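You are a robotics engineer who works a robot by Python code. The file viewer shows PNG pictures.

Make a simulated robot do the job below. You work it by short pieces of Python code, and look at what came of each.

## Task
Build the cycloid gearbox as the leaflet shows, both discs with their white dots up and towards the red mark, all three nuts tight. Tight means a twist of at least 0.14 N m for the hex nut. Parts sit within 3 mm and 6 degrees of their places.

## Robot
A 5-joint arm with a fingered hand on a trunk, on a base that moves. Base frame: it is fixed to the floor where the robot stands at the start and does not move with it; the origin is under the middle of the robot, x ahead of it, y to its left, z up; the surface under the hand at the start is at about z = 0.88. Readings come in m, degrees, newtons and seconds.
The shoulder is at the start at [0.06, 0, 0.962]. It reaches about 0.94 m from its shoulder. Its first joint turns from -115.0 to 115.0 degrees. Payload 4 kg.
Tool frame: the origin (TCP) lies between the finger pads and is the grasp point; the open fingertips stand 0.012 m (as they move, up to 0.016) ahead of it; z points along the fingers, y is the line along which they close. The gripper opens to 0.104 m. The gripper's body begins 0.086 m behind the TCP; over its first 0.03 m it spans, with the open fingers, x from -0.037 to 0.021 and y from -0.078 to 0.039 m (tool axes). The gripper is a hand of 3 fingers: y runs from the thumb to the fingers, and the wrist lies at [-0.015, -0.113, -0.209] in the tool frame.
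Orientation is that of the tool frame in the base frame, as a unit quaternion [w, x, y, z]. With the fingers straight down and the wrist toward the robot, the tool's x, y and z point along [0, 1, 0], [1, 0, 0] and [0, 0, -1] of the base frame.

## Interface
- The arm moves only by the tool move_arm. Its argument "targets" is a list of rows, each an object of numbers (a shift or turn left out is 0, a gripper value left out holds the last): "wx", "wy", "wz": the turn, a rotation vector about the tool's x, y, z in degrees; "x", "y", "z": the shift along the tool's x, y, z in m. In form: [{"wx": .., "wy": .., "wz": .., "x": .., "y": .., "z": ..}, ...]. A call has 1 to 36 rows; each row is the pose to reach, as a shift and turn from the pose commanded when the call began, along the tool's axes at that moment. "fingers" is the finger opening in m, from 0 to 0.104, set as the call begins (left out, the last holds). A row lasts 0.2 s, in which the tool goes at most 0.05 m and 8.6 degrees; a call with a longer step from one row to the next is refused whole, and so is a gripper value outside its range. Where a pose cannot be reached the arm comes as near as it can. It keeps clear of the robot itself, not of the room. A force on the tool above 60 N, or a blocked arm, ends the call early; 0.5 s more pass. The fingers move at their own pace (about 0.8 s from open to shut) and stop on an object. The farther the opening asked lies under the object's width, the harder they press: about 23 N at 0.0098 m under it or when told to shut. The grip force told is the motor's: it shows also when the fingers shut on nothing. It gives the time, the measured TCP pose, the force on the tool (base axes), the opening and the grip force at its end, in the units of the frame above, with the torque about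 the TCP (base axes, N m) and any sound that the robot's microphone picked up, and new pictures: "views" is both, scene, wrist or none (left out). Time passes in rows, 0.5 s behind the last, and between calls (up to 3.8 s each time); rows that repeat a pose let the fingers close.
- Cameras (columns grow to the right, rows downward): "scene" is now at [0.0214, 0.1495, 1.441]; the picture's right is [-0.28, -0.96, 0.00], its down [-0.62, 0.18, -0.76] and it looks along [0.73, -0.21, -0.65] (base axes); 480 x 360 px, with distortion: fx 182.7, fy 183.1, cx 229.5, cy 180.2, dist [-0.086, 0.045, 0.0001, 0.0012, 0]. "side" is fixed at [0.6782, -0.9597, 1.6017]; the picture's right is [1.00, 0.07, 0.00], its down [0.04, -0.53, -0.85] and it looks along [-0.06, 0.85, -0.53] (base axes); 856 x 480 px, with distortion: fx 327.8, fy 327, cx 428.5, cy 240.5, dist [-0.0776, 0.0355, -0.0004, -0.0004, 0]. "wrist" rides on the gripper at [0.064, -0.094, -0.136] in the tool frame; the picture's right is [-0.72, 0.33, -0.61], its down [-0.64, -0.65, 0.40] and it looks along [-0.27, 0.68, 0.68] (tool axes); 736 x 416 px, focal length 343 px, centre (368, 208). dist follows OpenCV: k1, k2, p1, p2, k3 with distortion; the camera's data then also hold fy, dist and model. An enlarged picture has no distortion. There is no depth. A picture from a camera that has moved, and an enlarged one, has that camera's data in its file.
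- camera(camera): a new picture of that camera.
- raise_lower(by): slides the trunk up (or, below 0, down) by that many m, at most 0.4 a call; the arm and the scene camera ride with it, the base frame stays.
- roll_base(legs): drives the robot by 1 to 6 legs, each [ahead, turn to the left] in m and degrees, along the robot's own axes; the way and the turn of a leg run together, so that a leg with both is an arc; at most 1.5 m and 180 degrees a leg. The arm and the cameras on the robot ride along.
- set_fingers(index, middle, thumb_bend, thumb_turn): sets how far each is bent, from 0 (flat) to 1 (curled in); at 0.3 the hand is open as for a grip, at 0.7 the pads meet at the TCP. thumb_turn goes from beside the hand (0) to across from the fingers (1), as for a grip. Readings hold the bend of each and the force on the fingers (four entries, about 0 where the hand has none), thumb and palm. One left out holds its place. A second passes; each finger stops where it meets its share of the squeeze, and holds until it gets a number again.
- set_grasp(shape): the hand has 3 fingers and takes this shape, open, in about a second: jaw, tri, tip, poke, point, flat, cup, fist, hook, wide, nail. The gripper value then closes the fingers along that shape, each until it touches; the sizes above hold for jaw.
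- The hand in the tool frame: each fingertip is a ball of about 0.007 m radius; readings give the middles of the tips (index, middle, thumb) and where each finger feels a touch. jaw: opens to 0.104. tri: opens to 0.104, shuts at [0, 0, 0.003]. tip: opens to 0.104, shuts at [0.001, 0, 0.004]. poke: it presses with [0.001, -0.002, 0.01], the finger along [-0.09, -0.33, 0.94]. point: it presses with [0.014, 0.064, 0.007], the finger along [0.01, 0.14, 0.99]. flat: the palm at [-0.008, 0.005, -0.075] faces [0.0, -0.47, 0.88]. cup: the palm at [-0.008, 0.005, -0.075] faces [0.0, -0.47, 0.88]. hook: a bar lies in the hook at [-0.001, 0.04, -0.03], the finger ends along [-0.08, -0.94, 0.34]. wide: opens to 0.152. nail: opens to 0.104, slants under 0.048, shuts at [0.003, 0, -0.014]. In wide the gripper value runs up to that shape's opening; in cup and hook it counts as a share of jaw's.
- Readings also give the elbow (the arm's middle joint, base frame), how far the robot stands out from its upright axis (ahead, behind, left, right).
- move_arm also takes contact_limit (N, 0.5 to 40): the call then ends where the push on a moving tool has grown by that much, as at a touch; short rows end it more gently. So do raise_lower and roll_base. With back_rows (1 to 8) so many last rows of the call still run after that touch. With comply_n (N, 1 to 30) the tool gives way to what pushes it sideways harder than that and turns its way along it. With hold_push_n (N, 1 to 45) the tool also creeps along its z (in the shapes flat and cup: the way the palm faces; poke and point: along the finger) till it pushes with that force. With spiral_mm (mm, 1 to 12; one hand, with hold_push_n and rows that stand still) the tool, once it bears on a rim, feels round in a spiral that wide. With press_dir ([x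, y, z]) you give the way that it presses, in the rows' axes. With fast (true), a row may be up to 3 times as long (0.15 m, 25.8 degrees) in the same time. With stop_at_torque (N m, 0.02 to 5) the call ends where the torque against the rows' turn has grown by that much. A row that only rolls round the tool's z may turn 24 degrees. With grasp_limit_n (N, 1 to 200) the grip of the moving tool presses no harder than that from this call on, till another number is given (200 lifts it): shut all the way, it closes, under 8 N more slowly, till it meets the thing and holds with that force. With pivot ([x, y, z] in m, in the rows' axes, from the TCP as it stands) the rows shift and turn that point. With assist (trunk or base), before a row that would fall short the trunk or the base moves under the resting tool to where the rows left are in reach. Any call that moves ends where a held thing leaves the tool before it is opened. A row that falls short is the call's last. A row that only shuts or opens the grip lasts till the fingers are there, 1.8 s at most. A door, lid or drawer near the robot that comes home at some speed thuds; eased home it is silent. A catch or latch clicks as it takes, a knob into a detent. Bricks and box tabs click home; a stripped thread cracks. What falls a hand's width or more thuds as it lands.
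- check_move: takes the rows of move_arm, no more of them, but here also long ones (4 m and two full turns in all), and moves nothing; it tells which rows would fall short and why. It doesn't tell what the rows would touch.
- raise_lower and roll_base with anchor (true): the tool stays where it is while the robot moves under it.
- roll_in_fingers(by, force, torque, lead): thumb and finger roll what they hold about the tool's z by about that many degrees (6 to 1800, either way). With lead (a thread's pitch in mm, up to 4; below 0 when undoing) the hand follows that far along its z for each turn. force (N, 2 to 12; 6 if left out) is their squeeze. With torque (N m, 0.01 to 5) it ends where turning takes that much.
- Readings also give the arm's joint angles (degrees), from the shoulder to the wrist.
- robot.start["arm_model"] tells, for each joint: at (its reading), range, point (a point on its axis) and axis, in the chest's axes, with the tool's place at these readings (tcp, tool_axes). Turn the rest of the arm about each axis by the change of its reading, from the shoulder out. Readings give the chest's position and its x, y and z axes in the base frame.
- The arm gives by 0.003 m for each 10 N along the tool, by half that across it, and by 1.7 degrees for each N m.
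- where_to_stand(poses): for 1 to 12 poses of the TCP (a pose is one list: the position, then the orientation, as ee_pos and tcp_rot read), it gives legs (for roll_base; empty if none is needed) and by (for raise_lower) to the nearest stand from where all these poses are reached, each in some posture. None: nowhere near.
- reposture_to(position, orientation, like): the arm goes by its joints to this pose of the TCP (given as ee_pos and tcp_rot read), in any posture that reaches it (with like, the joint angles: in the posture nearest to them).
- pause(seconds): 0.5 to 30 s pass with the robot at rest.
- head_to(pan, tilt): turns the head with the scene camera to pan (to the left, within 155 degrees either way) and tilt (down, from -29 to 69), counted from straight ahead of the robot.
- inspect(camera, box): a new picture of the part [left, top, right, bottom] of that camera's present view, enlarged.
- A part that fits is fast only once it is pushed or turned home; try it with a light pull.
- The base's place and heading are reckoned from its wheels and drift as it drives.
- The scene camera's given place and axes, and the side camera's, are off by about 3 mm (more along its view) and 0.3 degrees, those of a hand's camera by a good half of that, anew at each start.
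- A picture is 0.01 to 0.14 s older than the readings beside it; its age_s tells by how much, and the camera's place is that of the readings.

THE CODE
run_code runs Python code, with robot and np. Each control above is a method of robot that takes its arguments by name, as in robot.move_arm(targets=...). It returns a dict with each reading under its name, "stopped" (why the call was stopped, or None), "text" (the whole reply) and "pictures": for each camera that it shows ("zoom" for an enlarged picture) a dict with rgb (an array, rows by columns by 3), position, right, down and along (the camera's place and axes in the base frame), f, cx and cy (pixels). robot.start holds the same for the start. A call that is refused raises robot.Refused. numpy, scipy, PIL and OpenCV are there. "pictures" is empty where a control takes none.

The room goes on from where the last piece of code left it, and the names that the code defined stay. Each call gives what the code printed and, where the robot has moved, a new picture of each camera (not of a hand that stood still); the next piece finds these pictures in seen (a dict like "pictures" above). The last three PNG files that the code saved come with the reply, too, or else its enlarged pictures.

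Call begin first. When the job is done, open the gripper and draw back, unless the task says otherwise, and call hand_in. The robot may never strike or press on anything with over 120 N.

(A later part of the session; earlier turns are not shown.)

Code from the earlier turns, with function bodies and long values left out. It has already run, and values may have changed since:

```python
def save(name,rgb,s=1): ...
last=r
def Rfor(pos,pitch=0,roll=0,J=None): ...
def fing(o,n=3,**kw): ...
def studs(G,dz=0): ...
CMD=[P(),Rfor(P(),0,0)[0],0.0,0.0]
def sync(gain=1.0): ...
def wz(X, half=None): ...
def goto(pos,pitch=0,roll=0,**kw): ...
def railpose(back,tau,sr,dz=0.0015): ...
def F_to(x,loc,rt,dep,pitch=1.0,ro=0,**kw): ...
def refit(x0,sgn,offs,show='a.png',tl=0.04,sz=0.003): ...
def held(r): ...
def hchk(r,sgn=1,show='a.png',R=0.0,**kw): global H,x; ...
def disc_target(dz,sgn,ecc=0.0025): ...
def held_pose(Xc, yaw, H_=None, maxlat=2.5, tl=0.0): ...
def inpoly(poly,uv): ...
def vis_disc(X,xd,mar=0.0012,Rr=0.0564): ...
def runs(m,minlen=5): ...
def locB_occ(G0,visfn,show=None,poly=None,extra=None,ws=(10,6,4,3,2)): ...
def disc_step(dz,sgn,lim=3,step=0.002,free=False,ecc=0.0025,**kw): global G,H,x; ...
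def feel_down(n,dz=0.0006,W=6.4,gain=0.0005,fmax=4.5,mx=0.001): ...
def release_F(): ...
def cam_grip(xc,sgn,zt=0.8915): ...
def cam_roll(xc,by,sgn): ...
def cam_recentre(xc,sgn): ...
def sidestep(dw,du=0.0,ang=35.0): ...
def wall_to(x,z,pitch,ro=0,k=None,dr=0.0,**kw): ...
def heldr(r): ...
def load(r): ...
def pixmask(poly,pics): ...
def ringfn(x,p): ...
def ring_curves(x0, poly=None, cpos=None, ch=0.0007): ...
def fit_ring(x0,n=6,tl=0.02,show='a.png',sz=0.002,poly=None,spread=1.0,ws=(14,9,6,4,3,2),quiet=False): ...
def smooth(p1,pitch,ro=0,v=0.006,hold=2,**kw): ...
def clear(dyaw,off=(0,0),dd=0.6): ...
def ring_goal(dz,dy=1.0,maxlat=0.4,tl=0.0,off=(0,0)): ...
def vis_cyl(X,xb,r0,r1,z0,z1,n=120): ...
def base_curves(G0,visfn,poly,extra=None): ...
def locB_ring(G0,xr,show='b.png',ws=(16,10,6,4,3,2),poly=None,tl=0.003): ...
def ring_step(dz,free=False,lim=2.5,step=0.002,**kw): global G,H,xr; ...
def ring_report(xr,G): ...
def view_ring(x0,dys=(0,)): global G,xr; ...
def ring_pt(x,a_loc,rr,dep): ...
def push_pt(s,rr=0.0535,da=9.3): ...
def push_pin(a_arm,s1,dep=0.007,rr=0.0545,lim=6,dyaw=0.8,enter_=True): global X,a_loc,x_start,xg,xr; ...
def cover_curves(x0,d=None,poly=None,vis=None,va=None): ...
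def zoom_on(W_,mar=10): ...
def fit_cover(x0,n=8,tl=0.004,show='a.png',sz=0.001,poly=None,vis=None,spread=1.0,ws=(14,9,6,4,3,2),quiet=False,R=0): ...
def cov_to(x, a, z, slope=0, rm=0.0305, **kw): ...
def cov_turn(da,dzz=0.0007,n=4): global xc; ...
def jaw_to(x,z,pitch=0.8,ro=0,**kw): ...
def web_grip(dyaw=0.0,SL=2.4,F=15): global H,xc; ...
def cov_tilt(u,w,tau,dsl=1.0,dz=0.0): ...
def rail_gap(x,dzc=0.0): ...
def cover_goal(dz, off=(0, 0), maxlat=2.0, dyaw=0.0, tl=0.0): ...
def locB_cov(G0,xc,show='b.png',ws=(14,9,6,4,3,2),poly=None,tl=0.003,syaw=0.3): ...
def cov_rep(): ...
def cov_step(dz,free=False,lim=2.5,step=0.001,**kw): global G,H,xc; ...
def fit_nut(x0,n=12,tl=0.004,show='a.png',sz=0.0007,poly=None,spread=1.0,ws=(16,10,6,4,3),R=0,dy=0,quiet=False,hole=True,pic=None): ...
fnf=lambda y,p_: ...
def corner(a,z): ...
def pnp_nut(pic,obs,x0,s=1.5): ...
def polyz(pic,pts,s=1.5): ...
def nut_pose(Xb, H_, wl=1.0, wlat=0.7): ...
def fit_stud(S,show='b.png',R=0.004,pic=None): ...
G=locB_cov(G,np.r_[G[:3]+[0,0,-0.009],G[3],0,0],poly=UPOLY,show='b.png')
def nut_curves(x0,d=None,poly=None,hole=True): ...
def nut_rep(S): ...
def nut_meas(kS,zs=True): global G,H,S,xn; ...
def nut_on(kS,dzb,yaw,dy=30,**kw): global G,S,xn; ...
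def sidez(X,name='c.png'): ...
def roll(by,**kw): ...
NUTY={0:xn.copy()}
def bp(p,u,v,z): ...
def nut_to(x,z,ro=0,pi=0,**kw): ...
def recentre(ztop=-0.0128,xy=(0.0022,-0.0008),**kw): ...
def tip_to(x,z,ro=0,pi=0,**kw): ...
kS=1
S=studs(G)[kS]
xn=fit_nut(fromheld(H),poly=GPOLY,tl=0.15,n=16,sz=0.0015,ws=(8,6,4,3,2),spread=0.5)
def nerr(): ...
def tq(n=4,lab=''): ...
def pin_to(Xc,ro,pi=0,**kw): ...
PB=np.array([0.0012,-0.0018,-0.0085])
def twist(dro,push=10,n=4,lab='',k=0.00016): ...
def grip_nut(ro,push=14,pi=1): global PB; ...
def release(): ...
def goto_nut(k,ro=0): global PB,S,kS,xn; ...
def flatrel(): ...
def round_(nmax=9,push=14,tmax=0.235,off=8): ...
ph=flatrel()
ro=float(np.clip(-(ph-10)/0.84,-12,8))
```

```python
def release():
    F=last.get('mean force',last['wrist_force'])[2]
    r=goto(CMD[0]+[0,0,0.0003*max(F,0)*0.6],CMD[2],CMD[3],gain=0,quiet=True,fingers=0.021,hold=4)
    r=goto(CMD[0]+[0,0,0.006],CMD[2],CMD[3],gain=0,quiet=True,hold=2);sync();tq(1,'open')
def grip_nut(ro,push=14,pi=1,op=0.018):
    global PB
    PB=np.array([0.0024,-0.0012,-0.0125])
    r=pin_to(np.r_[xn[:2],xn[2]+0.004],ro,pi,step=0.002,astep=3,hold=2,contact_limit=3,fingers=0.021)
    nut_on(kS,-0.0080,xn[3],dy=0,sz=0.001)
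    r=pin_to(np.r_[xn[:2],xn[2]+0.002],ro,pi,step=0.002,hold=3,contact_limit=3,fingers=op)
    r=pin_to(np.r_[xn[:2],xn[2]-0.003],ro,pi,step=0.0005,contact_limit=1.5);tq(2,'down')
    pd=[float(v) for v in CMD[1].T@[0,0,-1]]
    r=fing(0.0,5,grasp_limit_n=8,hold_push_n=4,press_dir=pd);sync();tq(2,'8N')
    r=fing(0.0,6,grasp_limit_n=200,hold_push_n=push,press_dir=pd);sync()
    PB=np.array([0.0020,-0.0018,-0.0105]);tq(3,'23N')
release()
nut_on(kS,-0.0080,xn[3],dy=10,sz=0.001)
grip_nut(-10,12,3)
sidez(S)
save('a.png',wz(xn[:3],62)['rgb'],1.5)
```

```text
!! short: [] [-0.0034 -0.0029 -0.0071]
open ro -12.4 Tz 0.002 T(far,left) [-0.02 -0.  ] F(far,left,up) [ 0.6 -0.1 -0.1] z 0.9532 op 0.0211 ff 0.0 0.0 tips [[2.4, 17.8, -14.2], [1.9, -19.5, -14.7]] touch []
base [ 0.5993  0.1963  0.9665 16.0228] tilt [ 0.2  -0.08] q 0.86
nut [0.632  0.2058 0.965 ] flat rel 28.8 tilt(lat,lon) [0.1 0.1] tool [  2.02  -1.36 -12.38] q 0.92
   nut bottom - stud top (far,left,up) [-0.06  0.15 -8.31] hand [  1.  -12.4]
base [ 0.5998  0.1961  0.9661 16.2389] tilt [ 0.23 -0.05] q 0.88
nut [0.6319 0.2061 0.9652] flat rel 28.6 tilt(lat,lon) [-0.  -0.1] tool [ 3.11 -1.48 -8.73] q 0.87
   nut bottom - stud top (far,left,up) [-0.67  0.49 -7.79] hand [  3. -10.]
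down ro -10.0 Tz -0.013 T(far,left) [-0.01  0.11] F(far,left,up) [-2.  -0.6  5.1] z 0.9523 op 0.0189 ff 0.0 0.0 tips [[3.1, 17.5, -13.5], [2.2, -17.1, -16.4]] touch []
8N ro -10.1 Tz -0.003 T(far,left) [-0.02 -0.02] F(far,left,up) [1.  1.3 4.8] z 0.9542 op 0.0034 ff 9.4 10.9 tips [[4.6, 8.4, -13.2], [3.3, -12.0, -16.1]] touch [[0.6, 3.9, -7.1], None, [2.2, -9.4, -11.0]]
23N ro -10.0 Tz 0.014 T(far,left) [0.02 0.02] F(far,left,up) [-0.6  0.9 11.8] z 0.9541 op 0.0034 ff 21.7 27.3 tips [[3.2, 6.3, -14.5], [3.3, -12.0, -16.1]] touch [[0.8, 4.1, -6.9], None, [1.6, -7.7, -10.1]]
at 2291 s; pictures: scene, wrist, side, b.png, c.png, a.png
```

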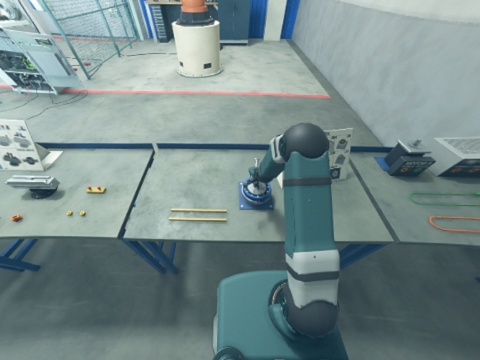

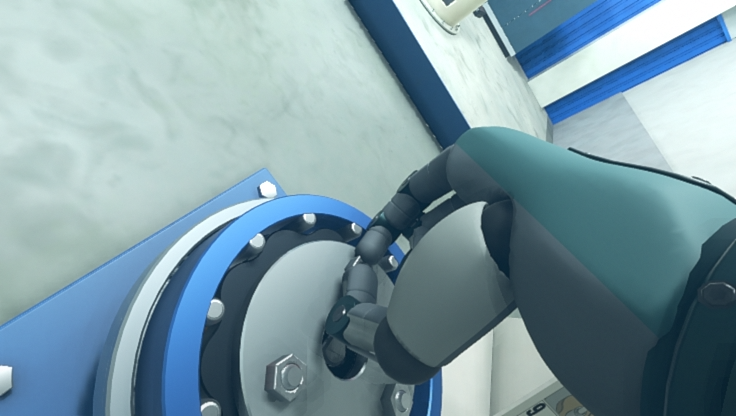

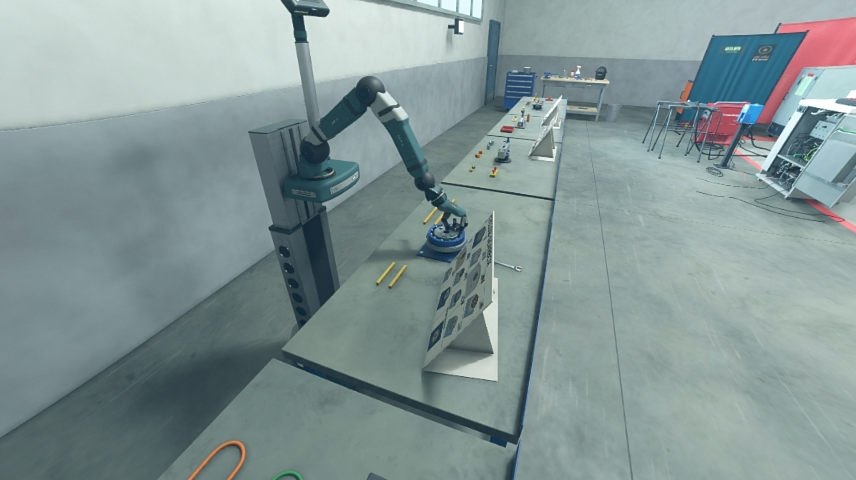

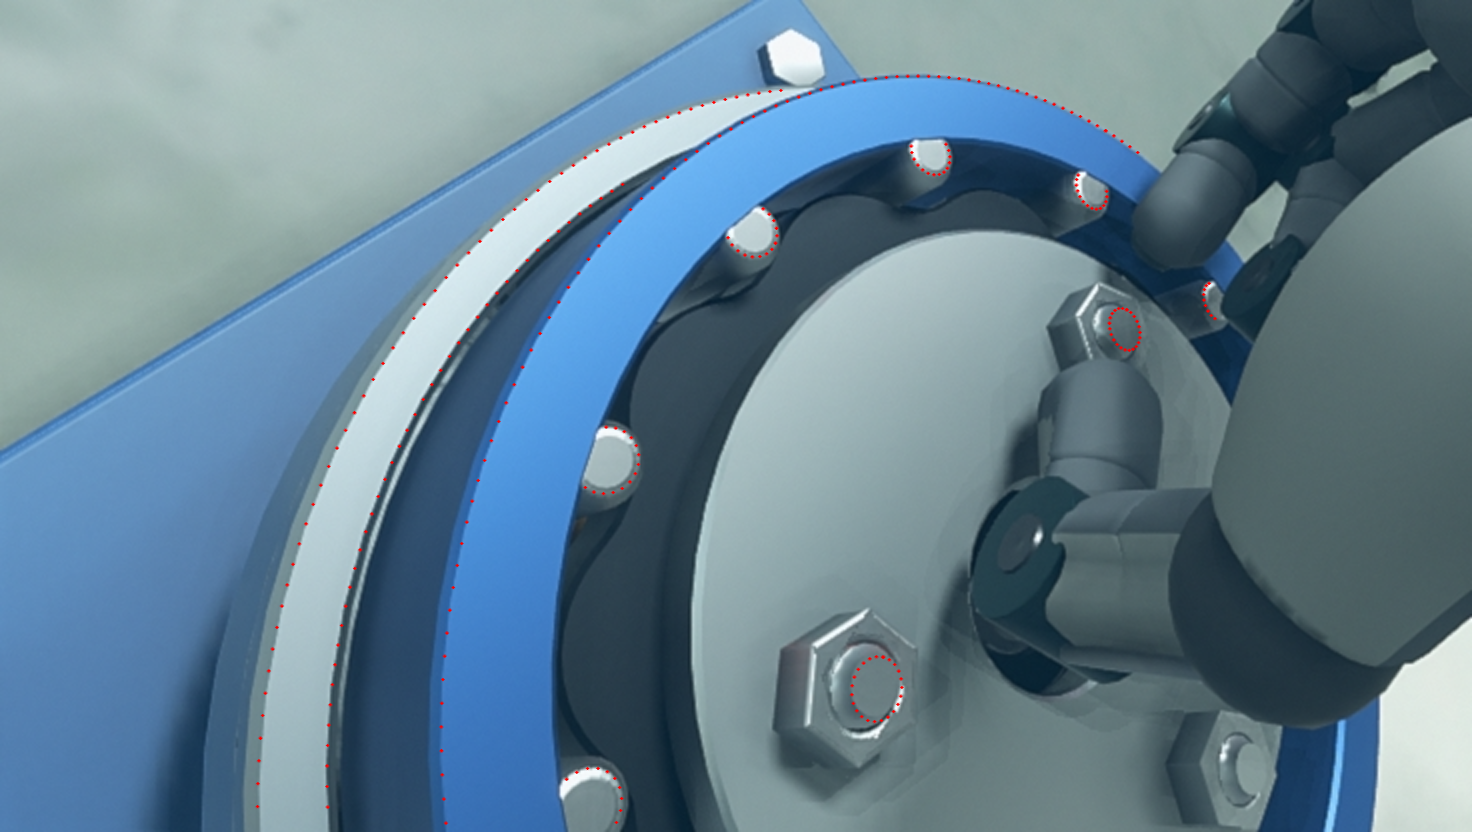

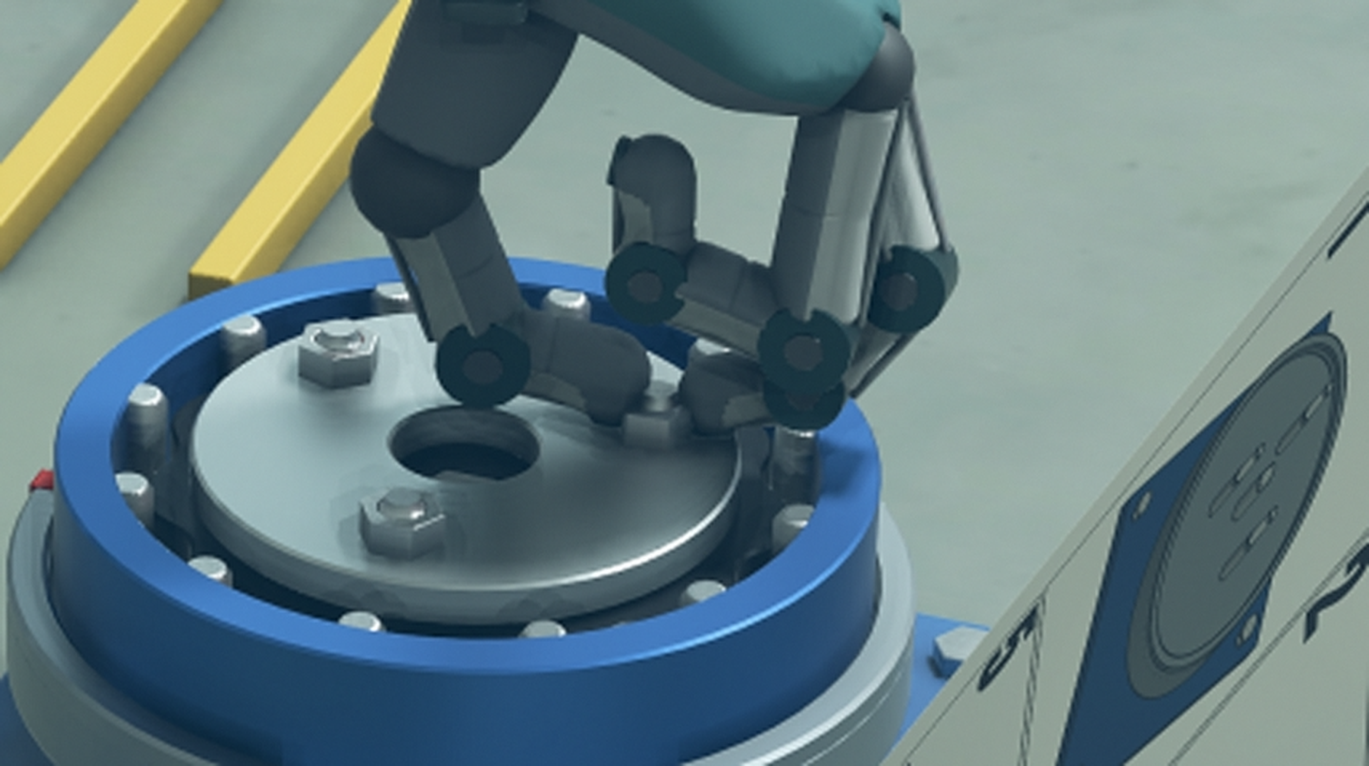

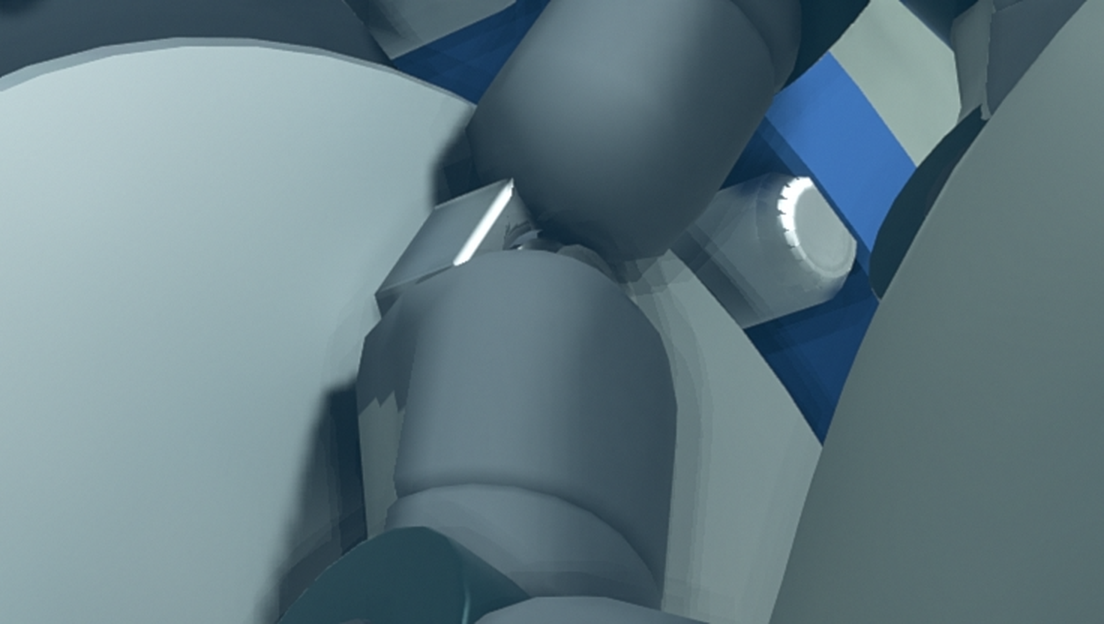

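```python
release()
nut_on(kS,-0.0080,xn[3],dy=20,sz=0.001)
for k in range(2):
    r=recentre(-0.0122)
    r=roll(25,force=7)
    nut_on(kS,-0.0082,xn[3],dy=30,sz=0.001)
    fing(0.021,4,grasp_limit_n=200);sync()
sidez(S)
```

```text
open ro -9.8 Tz -0.009 T(far,left) [-0.01 -0.  ] F(far,left,up) [ 0.3 -0.1 -0.1] z 0.9568 op 0.0221 ff 0.0 0.0 tips [[1.8, 17.9, -13.6], [2.3, -17.2, -14.8]] touch []
base [ 0.5991  0.1974  0.9662 16.1929] tilt [ 0.19 -0.07] q 0.89
nut [0.6314 0.2072 0.9649] flat rel 28.3 tilt(lat,lon) [ 0. -0.] tool [ 2.06 -2.27 -8.67] q 0.84
   nut bottom - stud top (far,left,up) [-0.48  0.32 -8.08] hand [ 3.1 -9.8]
t 2295.6 pos [0.6334 0.2026 0.952 ] pitch/roll/az -0.2 -0.2 -10.9 F [-0.15, 0.16, 0.37] op 0.0221 gf 0.0   
ROLL None | fingers rolled: 25.0 ; strokes: 2 | pos [0.6331, 0.2027, 0.9524] F [-0.65, -1.22, 1.68] T [-0.01, -0.02, -0.01] op 0.0153 tips [0.0061, 0.015, -0.0127] [-0.0008, -0.0157, -0.0145] touch None []
base [ 0.6001  0.1966  0.9662 16.0724] tilt [ 0.21 -0.06] q 0.84
nut [0.6321 0.2061 0.9647] flat rel 28.0 tilt(lat,lon) [ 0. -0.] tool [  3.12  -1.64 -12.3 ] q 0.86
   nut bottom - stud top (far,left,up) [-0.63 -0.05 -8.3 ] hand [-0.2 -0.2]
t 2304.8 pos [0.6327 0.2039 0.9516] pitch/roll/az -0.2 0.4 -10.8 F [-0.7, 0.18, 0.2] op 0.0201 gf 0.1   
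ROLL None | fingers rolled: 23.0 ; strokes: 2 | pos [0.6323, 0.2044, 0.9516] F [0.71, 0.05, 1.93] T [0.01, -0.02, 0.0] op 0.0139 tips [0.007, 0.0137, -0.0134] [-0.0019, -0.0155, -0.0152] touch None []
base [ 0.5995  0.1968  0.9658 16.1836] tilt [ 0.25 -0.04] q 0.92
nut [0.6314 0.2066 0.9644] flat rel 29.3 tilt(lat,lon) [ 0. -0.] tool [  2.    -1.3  -12.82] q 0.87
   nut bottom - stud top (far,left,up) [-0.79  0.17 -8.14] hand [-0.   0.4]
at 2313 s; pictures: scene, wrist, side, b.png, a.png, c.png
```

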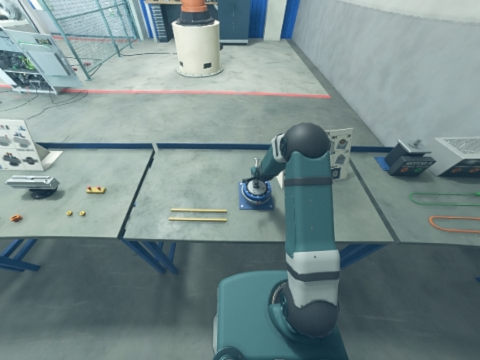

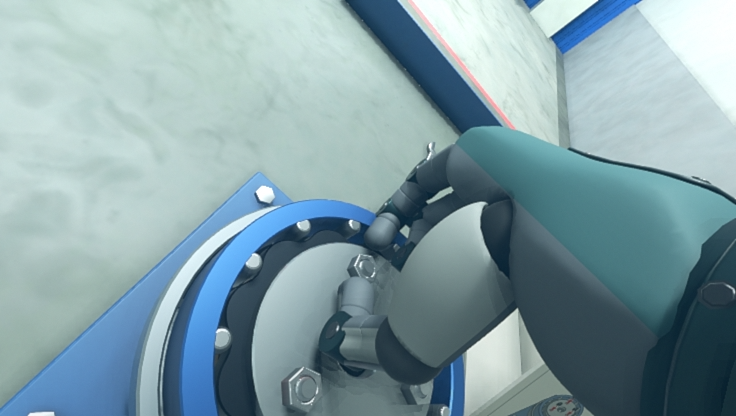

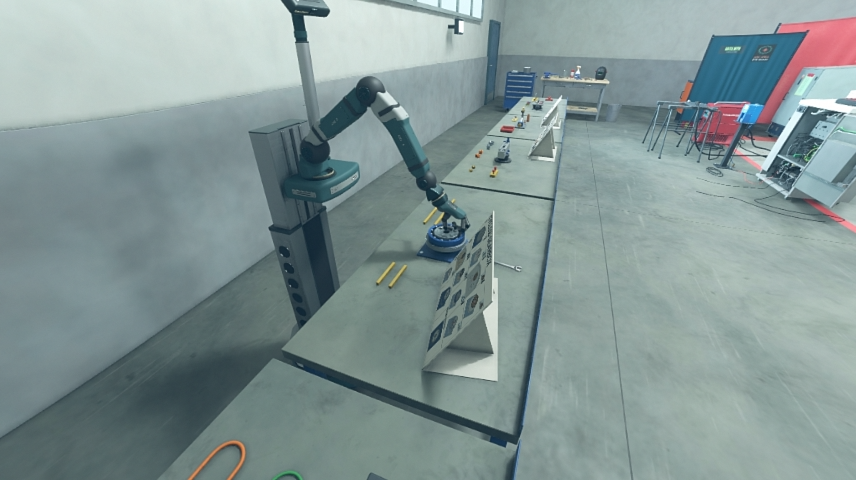

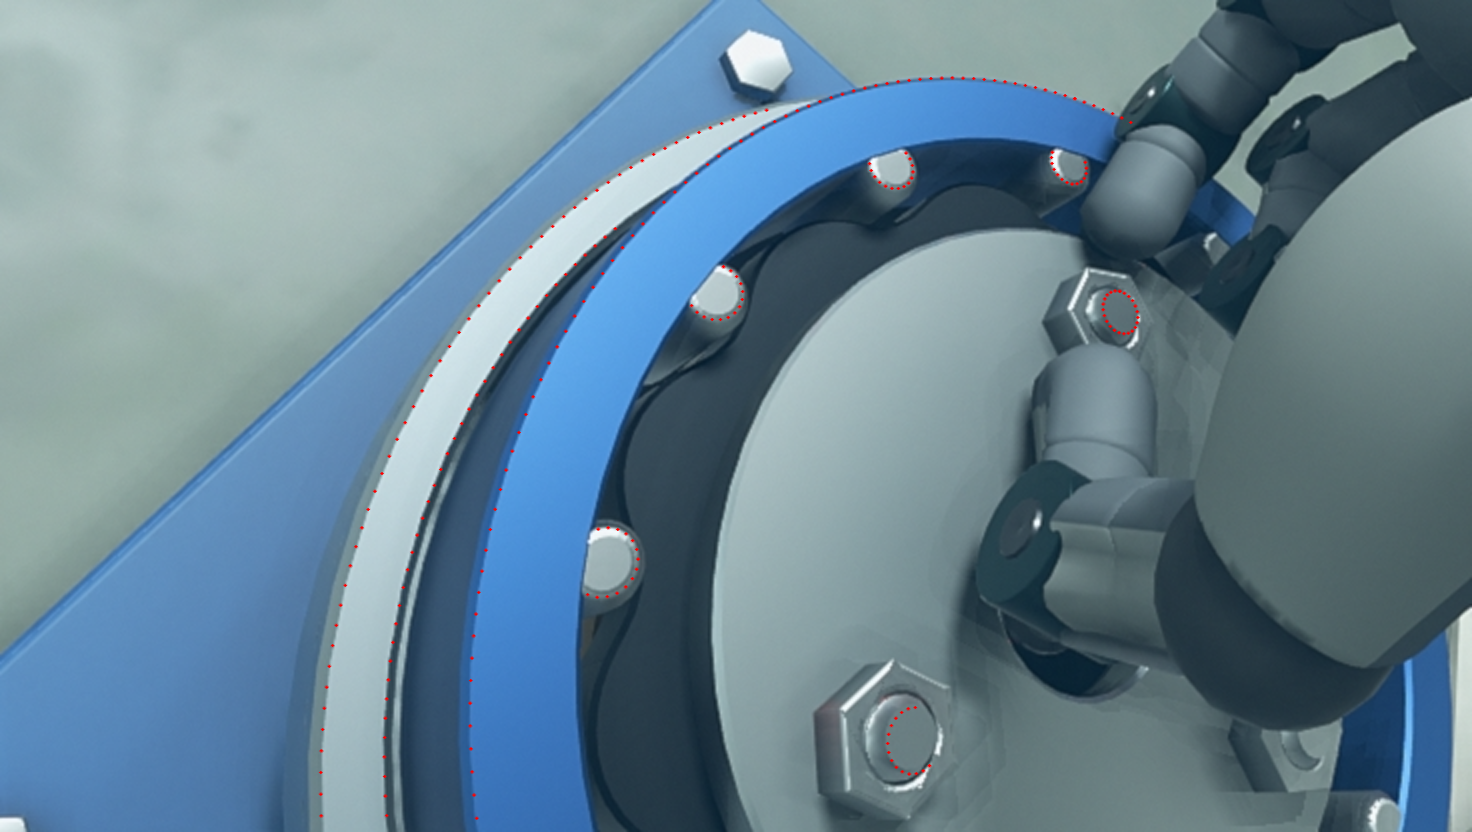

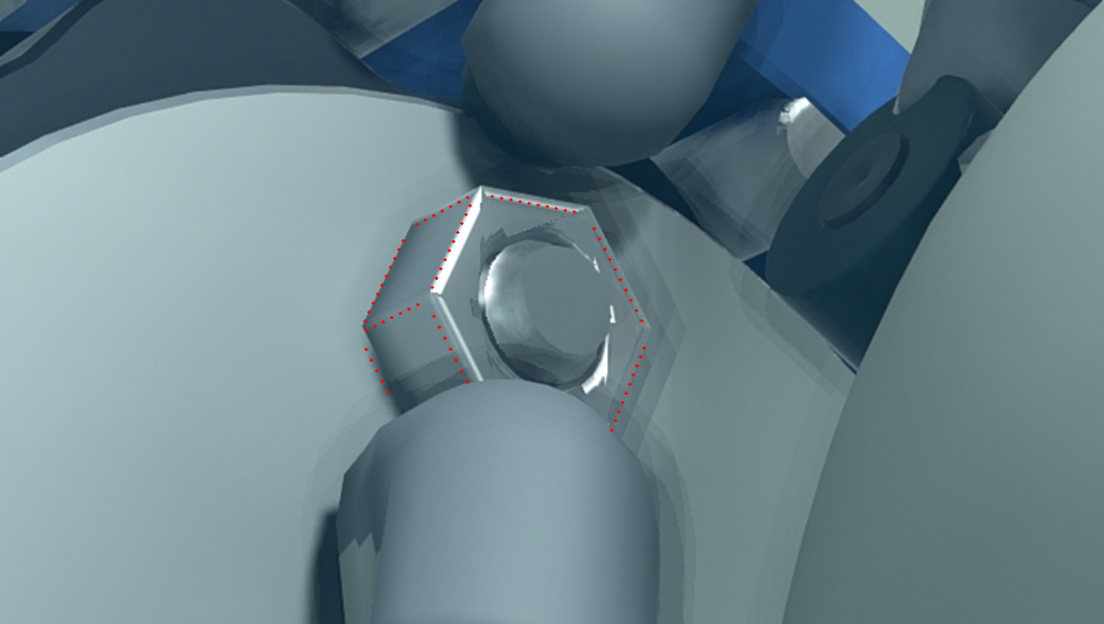

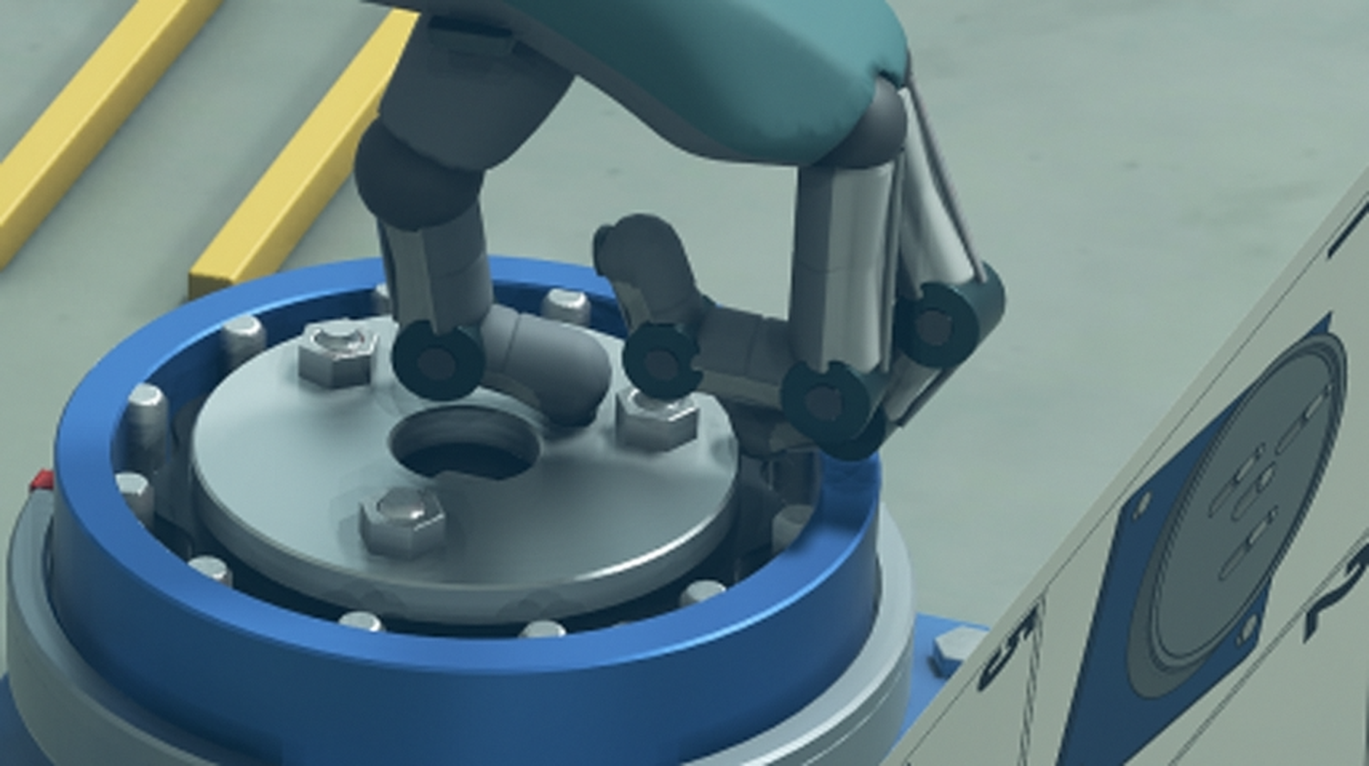

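```python
def grip_nut(ro,push=13,pi=1,op=0.021):
    global PB
    PB=np.array([0.0024,-0.0012,-0.0125])
    r=pin_to(np.r_[xn[:2],xn[2]+0.004],ro,pi,step=0.002,astep=3,hold=2,contact_limit=3,fingers=op)
    nut_on(kS,-0.0080,xn[3],dy=0,sz=0.001)
    r=pin_to(np.r_[xn[:2],xn[2]+0.002],ro,pi,step=0.002,hold=1,contact_limit=3)
    r=pin_to(np.r_[xn[:2],xn[2]-0.003],ro,pi,step=0.0005,contact_limit=1.5);tq(2,'down')
    pd=[float(v) for v in CMD[1].T@[0,0,-1]]
    r=fing(0.0,7,grasp_limit_n=4,hold_push_n=5,press_dir=pd);sync();tq(1,'4N')
    if last['opening']<0.0068: return False
    PB=np.array([0.0020,-0.0018,-0.0115])
    for g,p in ((8,8),(14,11),(200,push)):
        twist(0,p,n=1,k=0.0001,lab='push')
        r=fing(0.0,4,grasp_limit_n=g,hold_push_n=p,press_dir=pd);sync();tq(2,'%dN'%g)
        if last['opening']<0.006: return False
    return True
r=goto(CMD[0]+[0,0,0.004],0,0,gain=0,quiet=True)
ok=grip_nut(-26,13,2.5);print(ok)
sidez(S)
save('a.png',wz(xn[:3],62)['rgb'],1.5)
```

```text
base [ 0.5995  0.1973  0.9658 15.9903] tilt [0.33 0.11] q 0.87
nut [0.6324 0.2065 0.9639] flat rel 29.0 tilt(lat,lon) [0.2 0.2] tool [ 3.43 -0.24 -8.1 ] q 0.86
   nut bottom - stud top (far,left,up) [ 0.16 -0.13 -8.67] hand [  2.5 -26. ]
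down ro -26.0 Tz -0.020 T(far,left) [-0.01 -0.06] F(far,left,up) [ 0.4 -2.1  5.6] z 0.9521 op 0.021 ff 0.2 0.7 tips [[3.4, 18.6, -12.7], [2.2, -18.8, -14.7]] touch [None, None, [7.1, -16.4, -7.8]]
4N ro -26.2 Tz -0.011 T(far,left) [-0.04  0.16] F(far,left,up) [ 0.1 -0.3  2.8] z 0.9541 op 0.0073 ff 2.7 2.2 tips [[2.5, 8.3, -13.8], [2.2, -13.1, -16.8]] touch [[0.0, 4.2, -8.4], None, [2.0, -8.6, -9.1]]
push ro -26.2 Tz -0.003 T(far,left) [-0.07  0.  ] F(far,left,up) [-2.1  1.4  8.6] z 0.9550 op 0.0071 ff 1.1 2.2 tips [[3.0, 9.2, -14.2], [3.0, -12.7, -15.8]] touch [[-0.5, 5.2, -9.3], None, [3.2, -8.2, -9.1]]
8N ro -26.0 Tz -0.014 T(far,left) [0.   0.11] F(far,left,up) [-0.7  2.4  6.5] z 0.9551 op 0.006 ff 3.0 4.2 tips [[4.4, 8.2, -14.4], [1.3, -11.4, -14.7]] touch [[4.0, 4.5, -8.1], None, [2.3, -7.9, -8.4]]
push ro -26.2 Tz -0.048 T(far,left) [-0.05  0.2 ] F(far,left,up) [-1.   4.4  8.9] z 0.9538 op 0.0057 ff 9.0 5.5 tips [[4.4, 8.2, -14.4], [2.6, -11.9, -14.8]] touch [[2.8, 5.1, -8.0], None, [0.6, -7.5, -9.0]]
14N ro -26.3 Tz 0.089 T(far,left) [ 0.17 -0.2 ] F(far,left,up) [-1.8  3.2 12.1] z 0.9542 op 0.0052 ff 13.0 12.5 tips [[4.5, 6.9, -14.6], [2.4, -12.0, -15.3]] touch [[4.0, 4.0, -8.6], None, [1.2, -8.7, -8.8]]
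False
at 2330 s; pictures: scene, wrist, side, b.png, c.png, a.png
```

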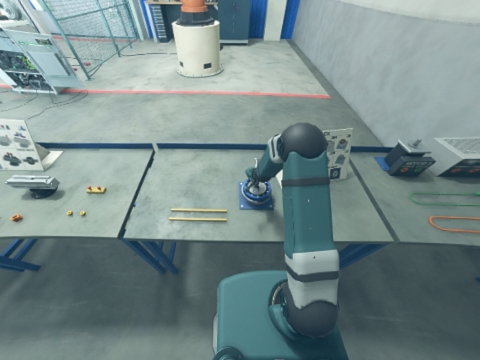

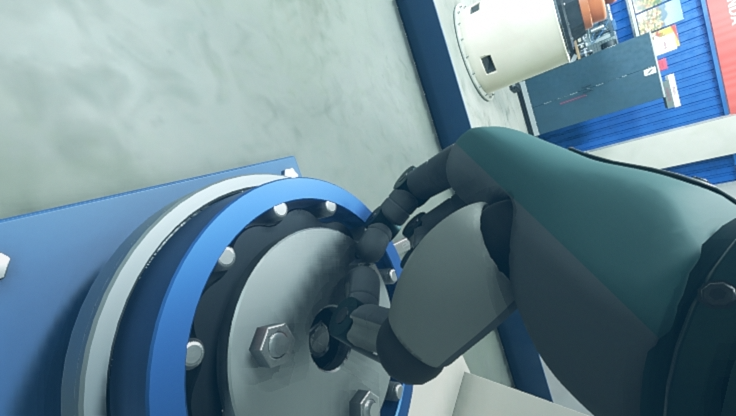

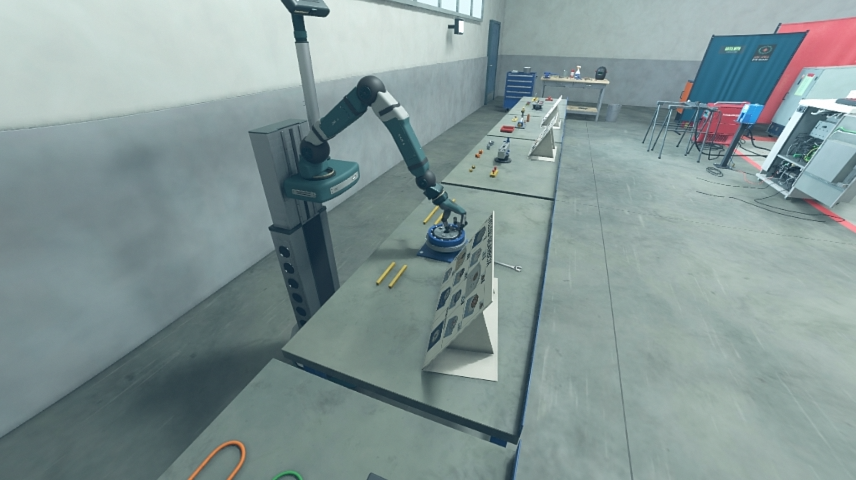

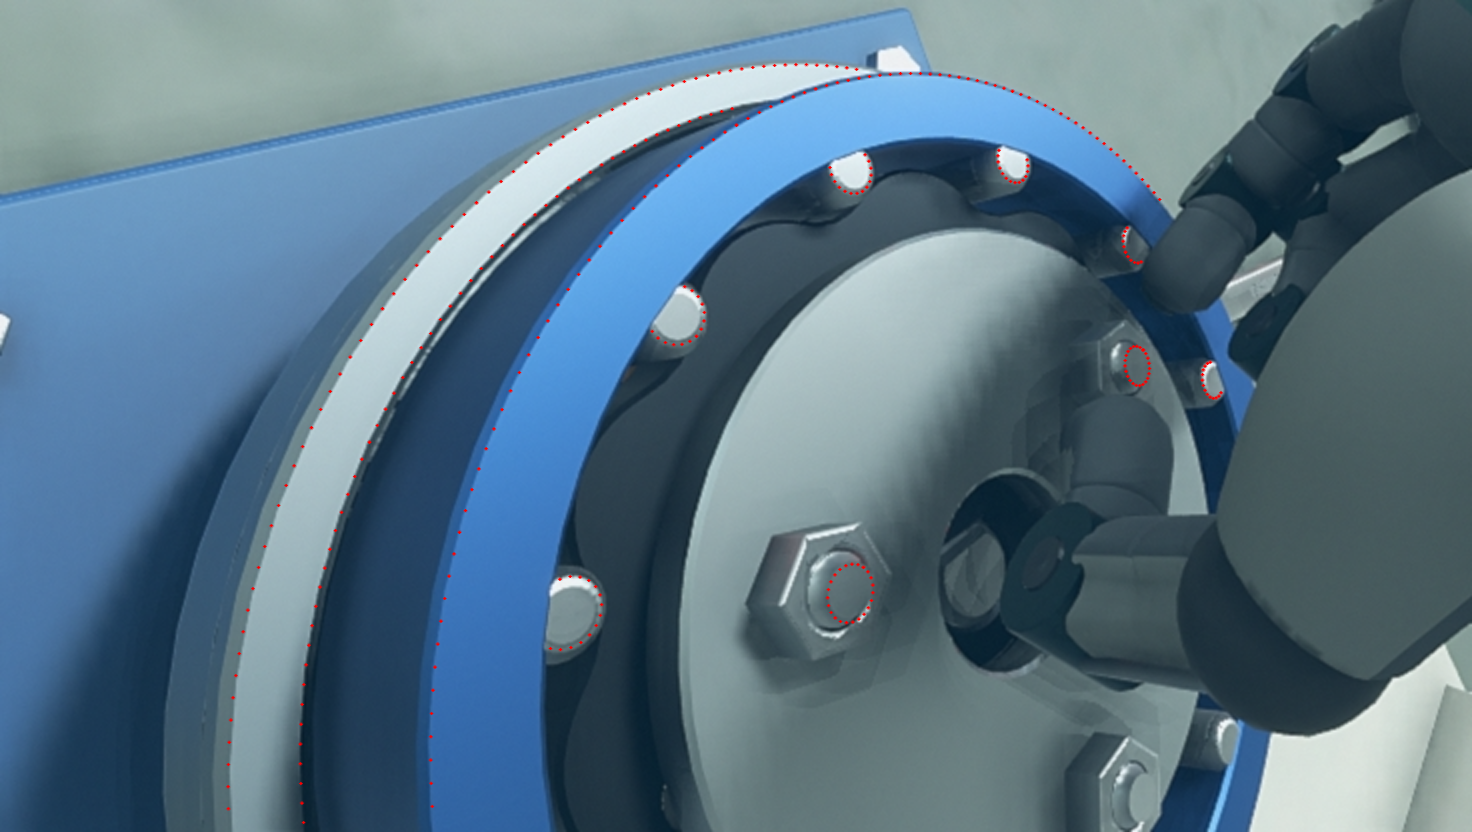

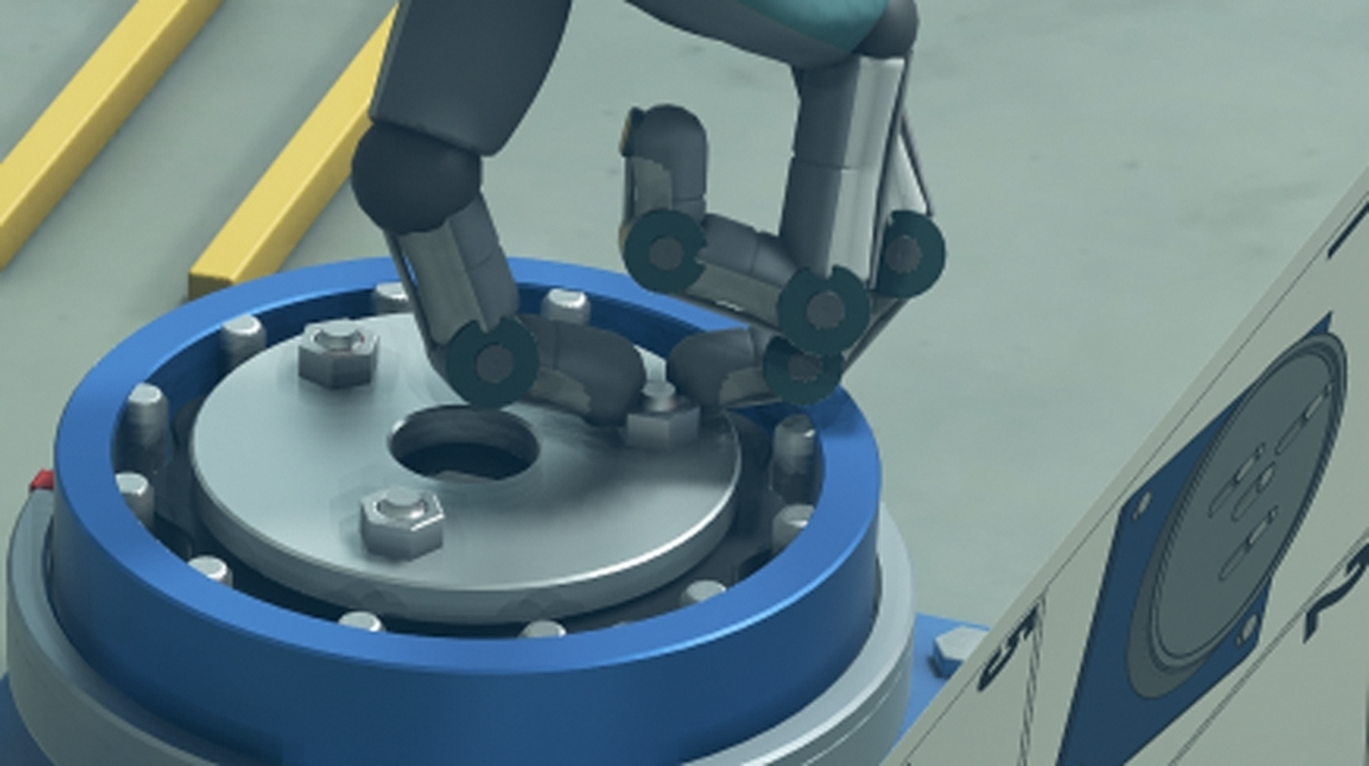

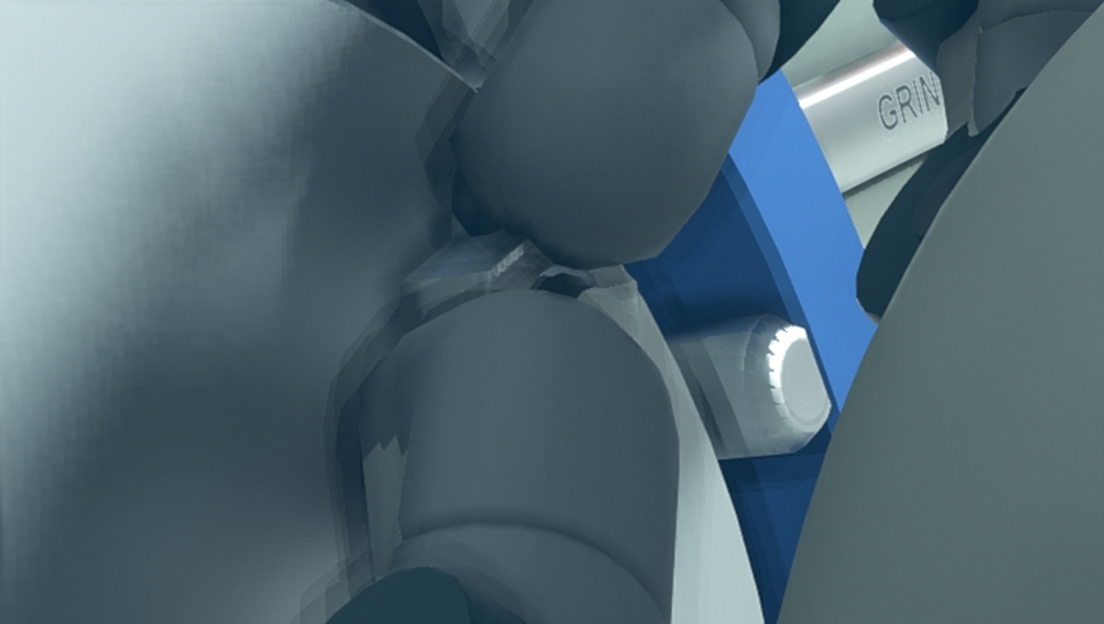

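```python
PB=np.array([0.0024,-0.0020,-0.0105])
pd=[float(v) for v in CMD[1].T@[0,0,-1]]
r=fing(0.0,4,grasp_limit_n=200,hold_push_n=12,press_dir=pd);sync();tq(2,'23N')
for k in range(8):
    t=twist(3,12,k=0.0001,n=3)
    if t>0.235 or last['opening']<0.004 or last['fingertips'][0][0]>0.007: break
sidez(S)
save('a.png',wz(xn[:3],62)['rgb'],1.5)
```

```text
23N ro -26.3 Tz -0.006 T(far,left) [0.01 0.02] F(far,left,up) [-2.9  5.4 12. ] z 0.9538 op 0.0052 ff 21.4 23.6 tips [[4.5, 6.9, -14.6], [2.8, -10.6, -16.4]] touch [[2.9, 3.1, -10.1], None, [1.3, -8.1, -10.0]]
 ro -23.2 Tz 0.033 T(far,left) [-0.03  0.03] F(far,left,up) [-2.9  2.9 12.1] z 0.9537 op 0.0055 ff 20.6 26.2 tips [[4.5, 6.9, -14.6], [1.1, -11.1, -16.0]] touch [[1.8, 3.7, -10.8], None, [1.0, -9.7, -9.4]]
 ro -20.3 Tz 0.064 T(far,left) [-0.07  0.02] F(far,left,up) [-0.9  2.2 11.8] z 0.9538 op 0.0051 ff 21.4 26.4 tips [[4.5, 6.9, -14.6], [1.1, -11.1, -16.0]] touch [[0.6, 3.8, -10.1], None, [1.9, -9.7, -10.8]]
 ro -17.0 Tz 0.110 T(far,left) [-0.03  0.02] F(far,left,up) [-0.6  1.8 11.6] z 0.9536 op 0.0049 ff 22.0 25.7 tips [[4.5, 6.9, -14.6], [0.7, -10.9, -14.8]] touch [[1.7, 3.5, -9.9], None, [2.5, -9.5, -10.6]]
 ro -14.2 Tz 0.116 T(far,left) [-0.03  0.02] F(far,left,up) [-0.4 -0.8 11.8] z 0.9534 op 0.005 ff 21.8 26.4 tips [[4.5, 6.9, -14.6], [0.7, -10.9, -14.8]] touch [[1.6, 4.1, -10.1], None, [1.7, -9.0, -9.9]]
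 ro -11.4 Tz 0.138 T(far,left) [-0.02  0.05] F(far,left,up) [-0.5  1.1 12.6] z 0.9521 op 0.0049 ff 26.2 29.8 tips [[5.0, 6.6, -14.3], [0.7, -10.9, -14.8]] touch [[1.4, 3.9, -10.2], None, [0.7, -8.9, -10.4]]
 ro -8.1 Tz 0.063 T(far,left) [-0.02  0.04] F(far,left,up) [-1.   3.3 11.8] z 0.9532 op 0.0046 ff 23.5 26.8 tips [[5.0, 6.6, -14.3], [2.0, -10.7, -16.1]] touch [[0.5, 4.4, -10.3], None, [0.2, -6.9, -10.2]]
 ro -5.3 Tz 0.063 T(far,left) [-0.02  0.03] F(far,left,up) [-0.5  5.3 11.7] z 0.9532 op 0.0045 ff 24.3 27.1 tips [[5.0, 6.6, -14.3], [1.2, -11.8, -16.4]] touch [[0.8, 4.4, -8.7], None, [0.6, -7.1, -10.5]]
 ro -2.2 Tz 0.058 T(far,left) [-0.03  0.05] F(far,left,up) [ 1.8  3.6 11.4] z 0.9526 op 0.0045 ff 24.1 27.3 tips [[5.0, 6.6, -14.3], [1.2, -11.8, -16.4]] touch [[1.1, 4.2, -8.9], None, [0.3, -6.4, -10.5]]
at 2354 s; pictures: scene, wrist, side, c.png, a.png
```

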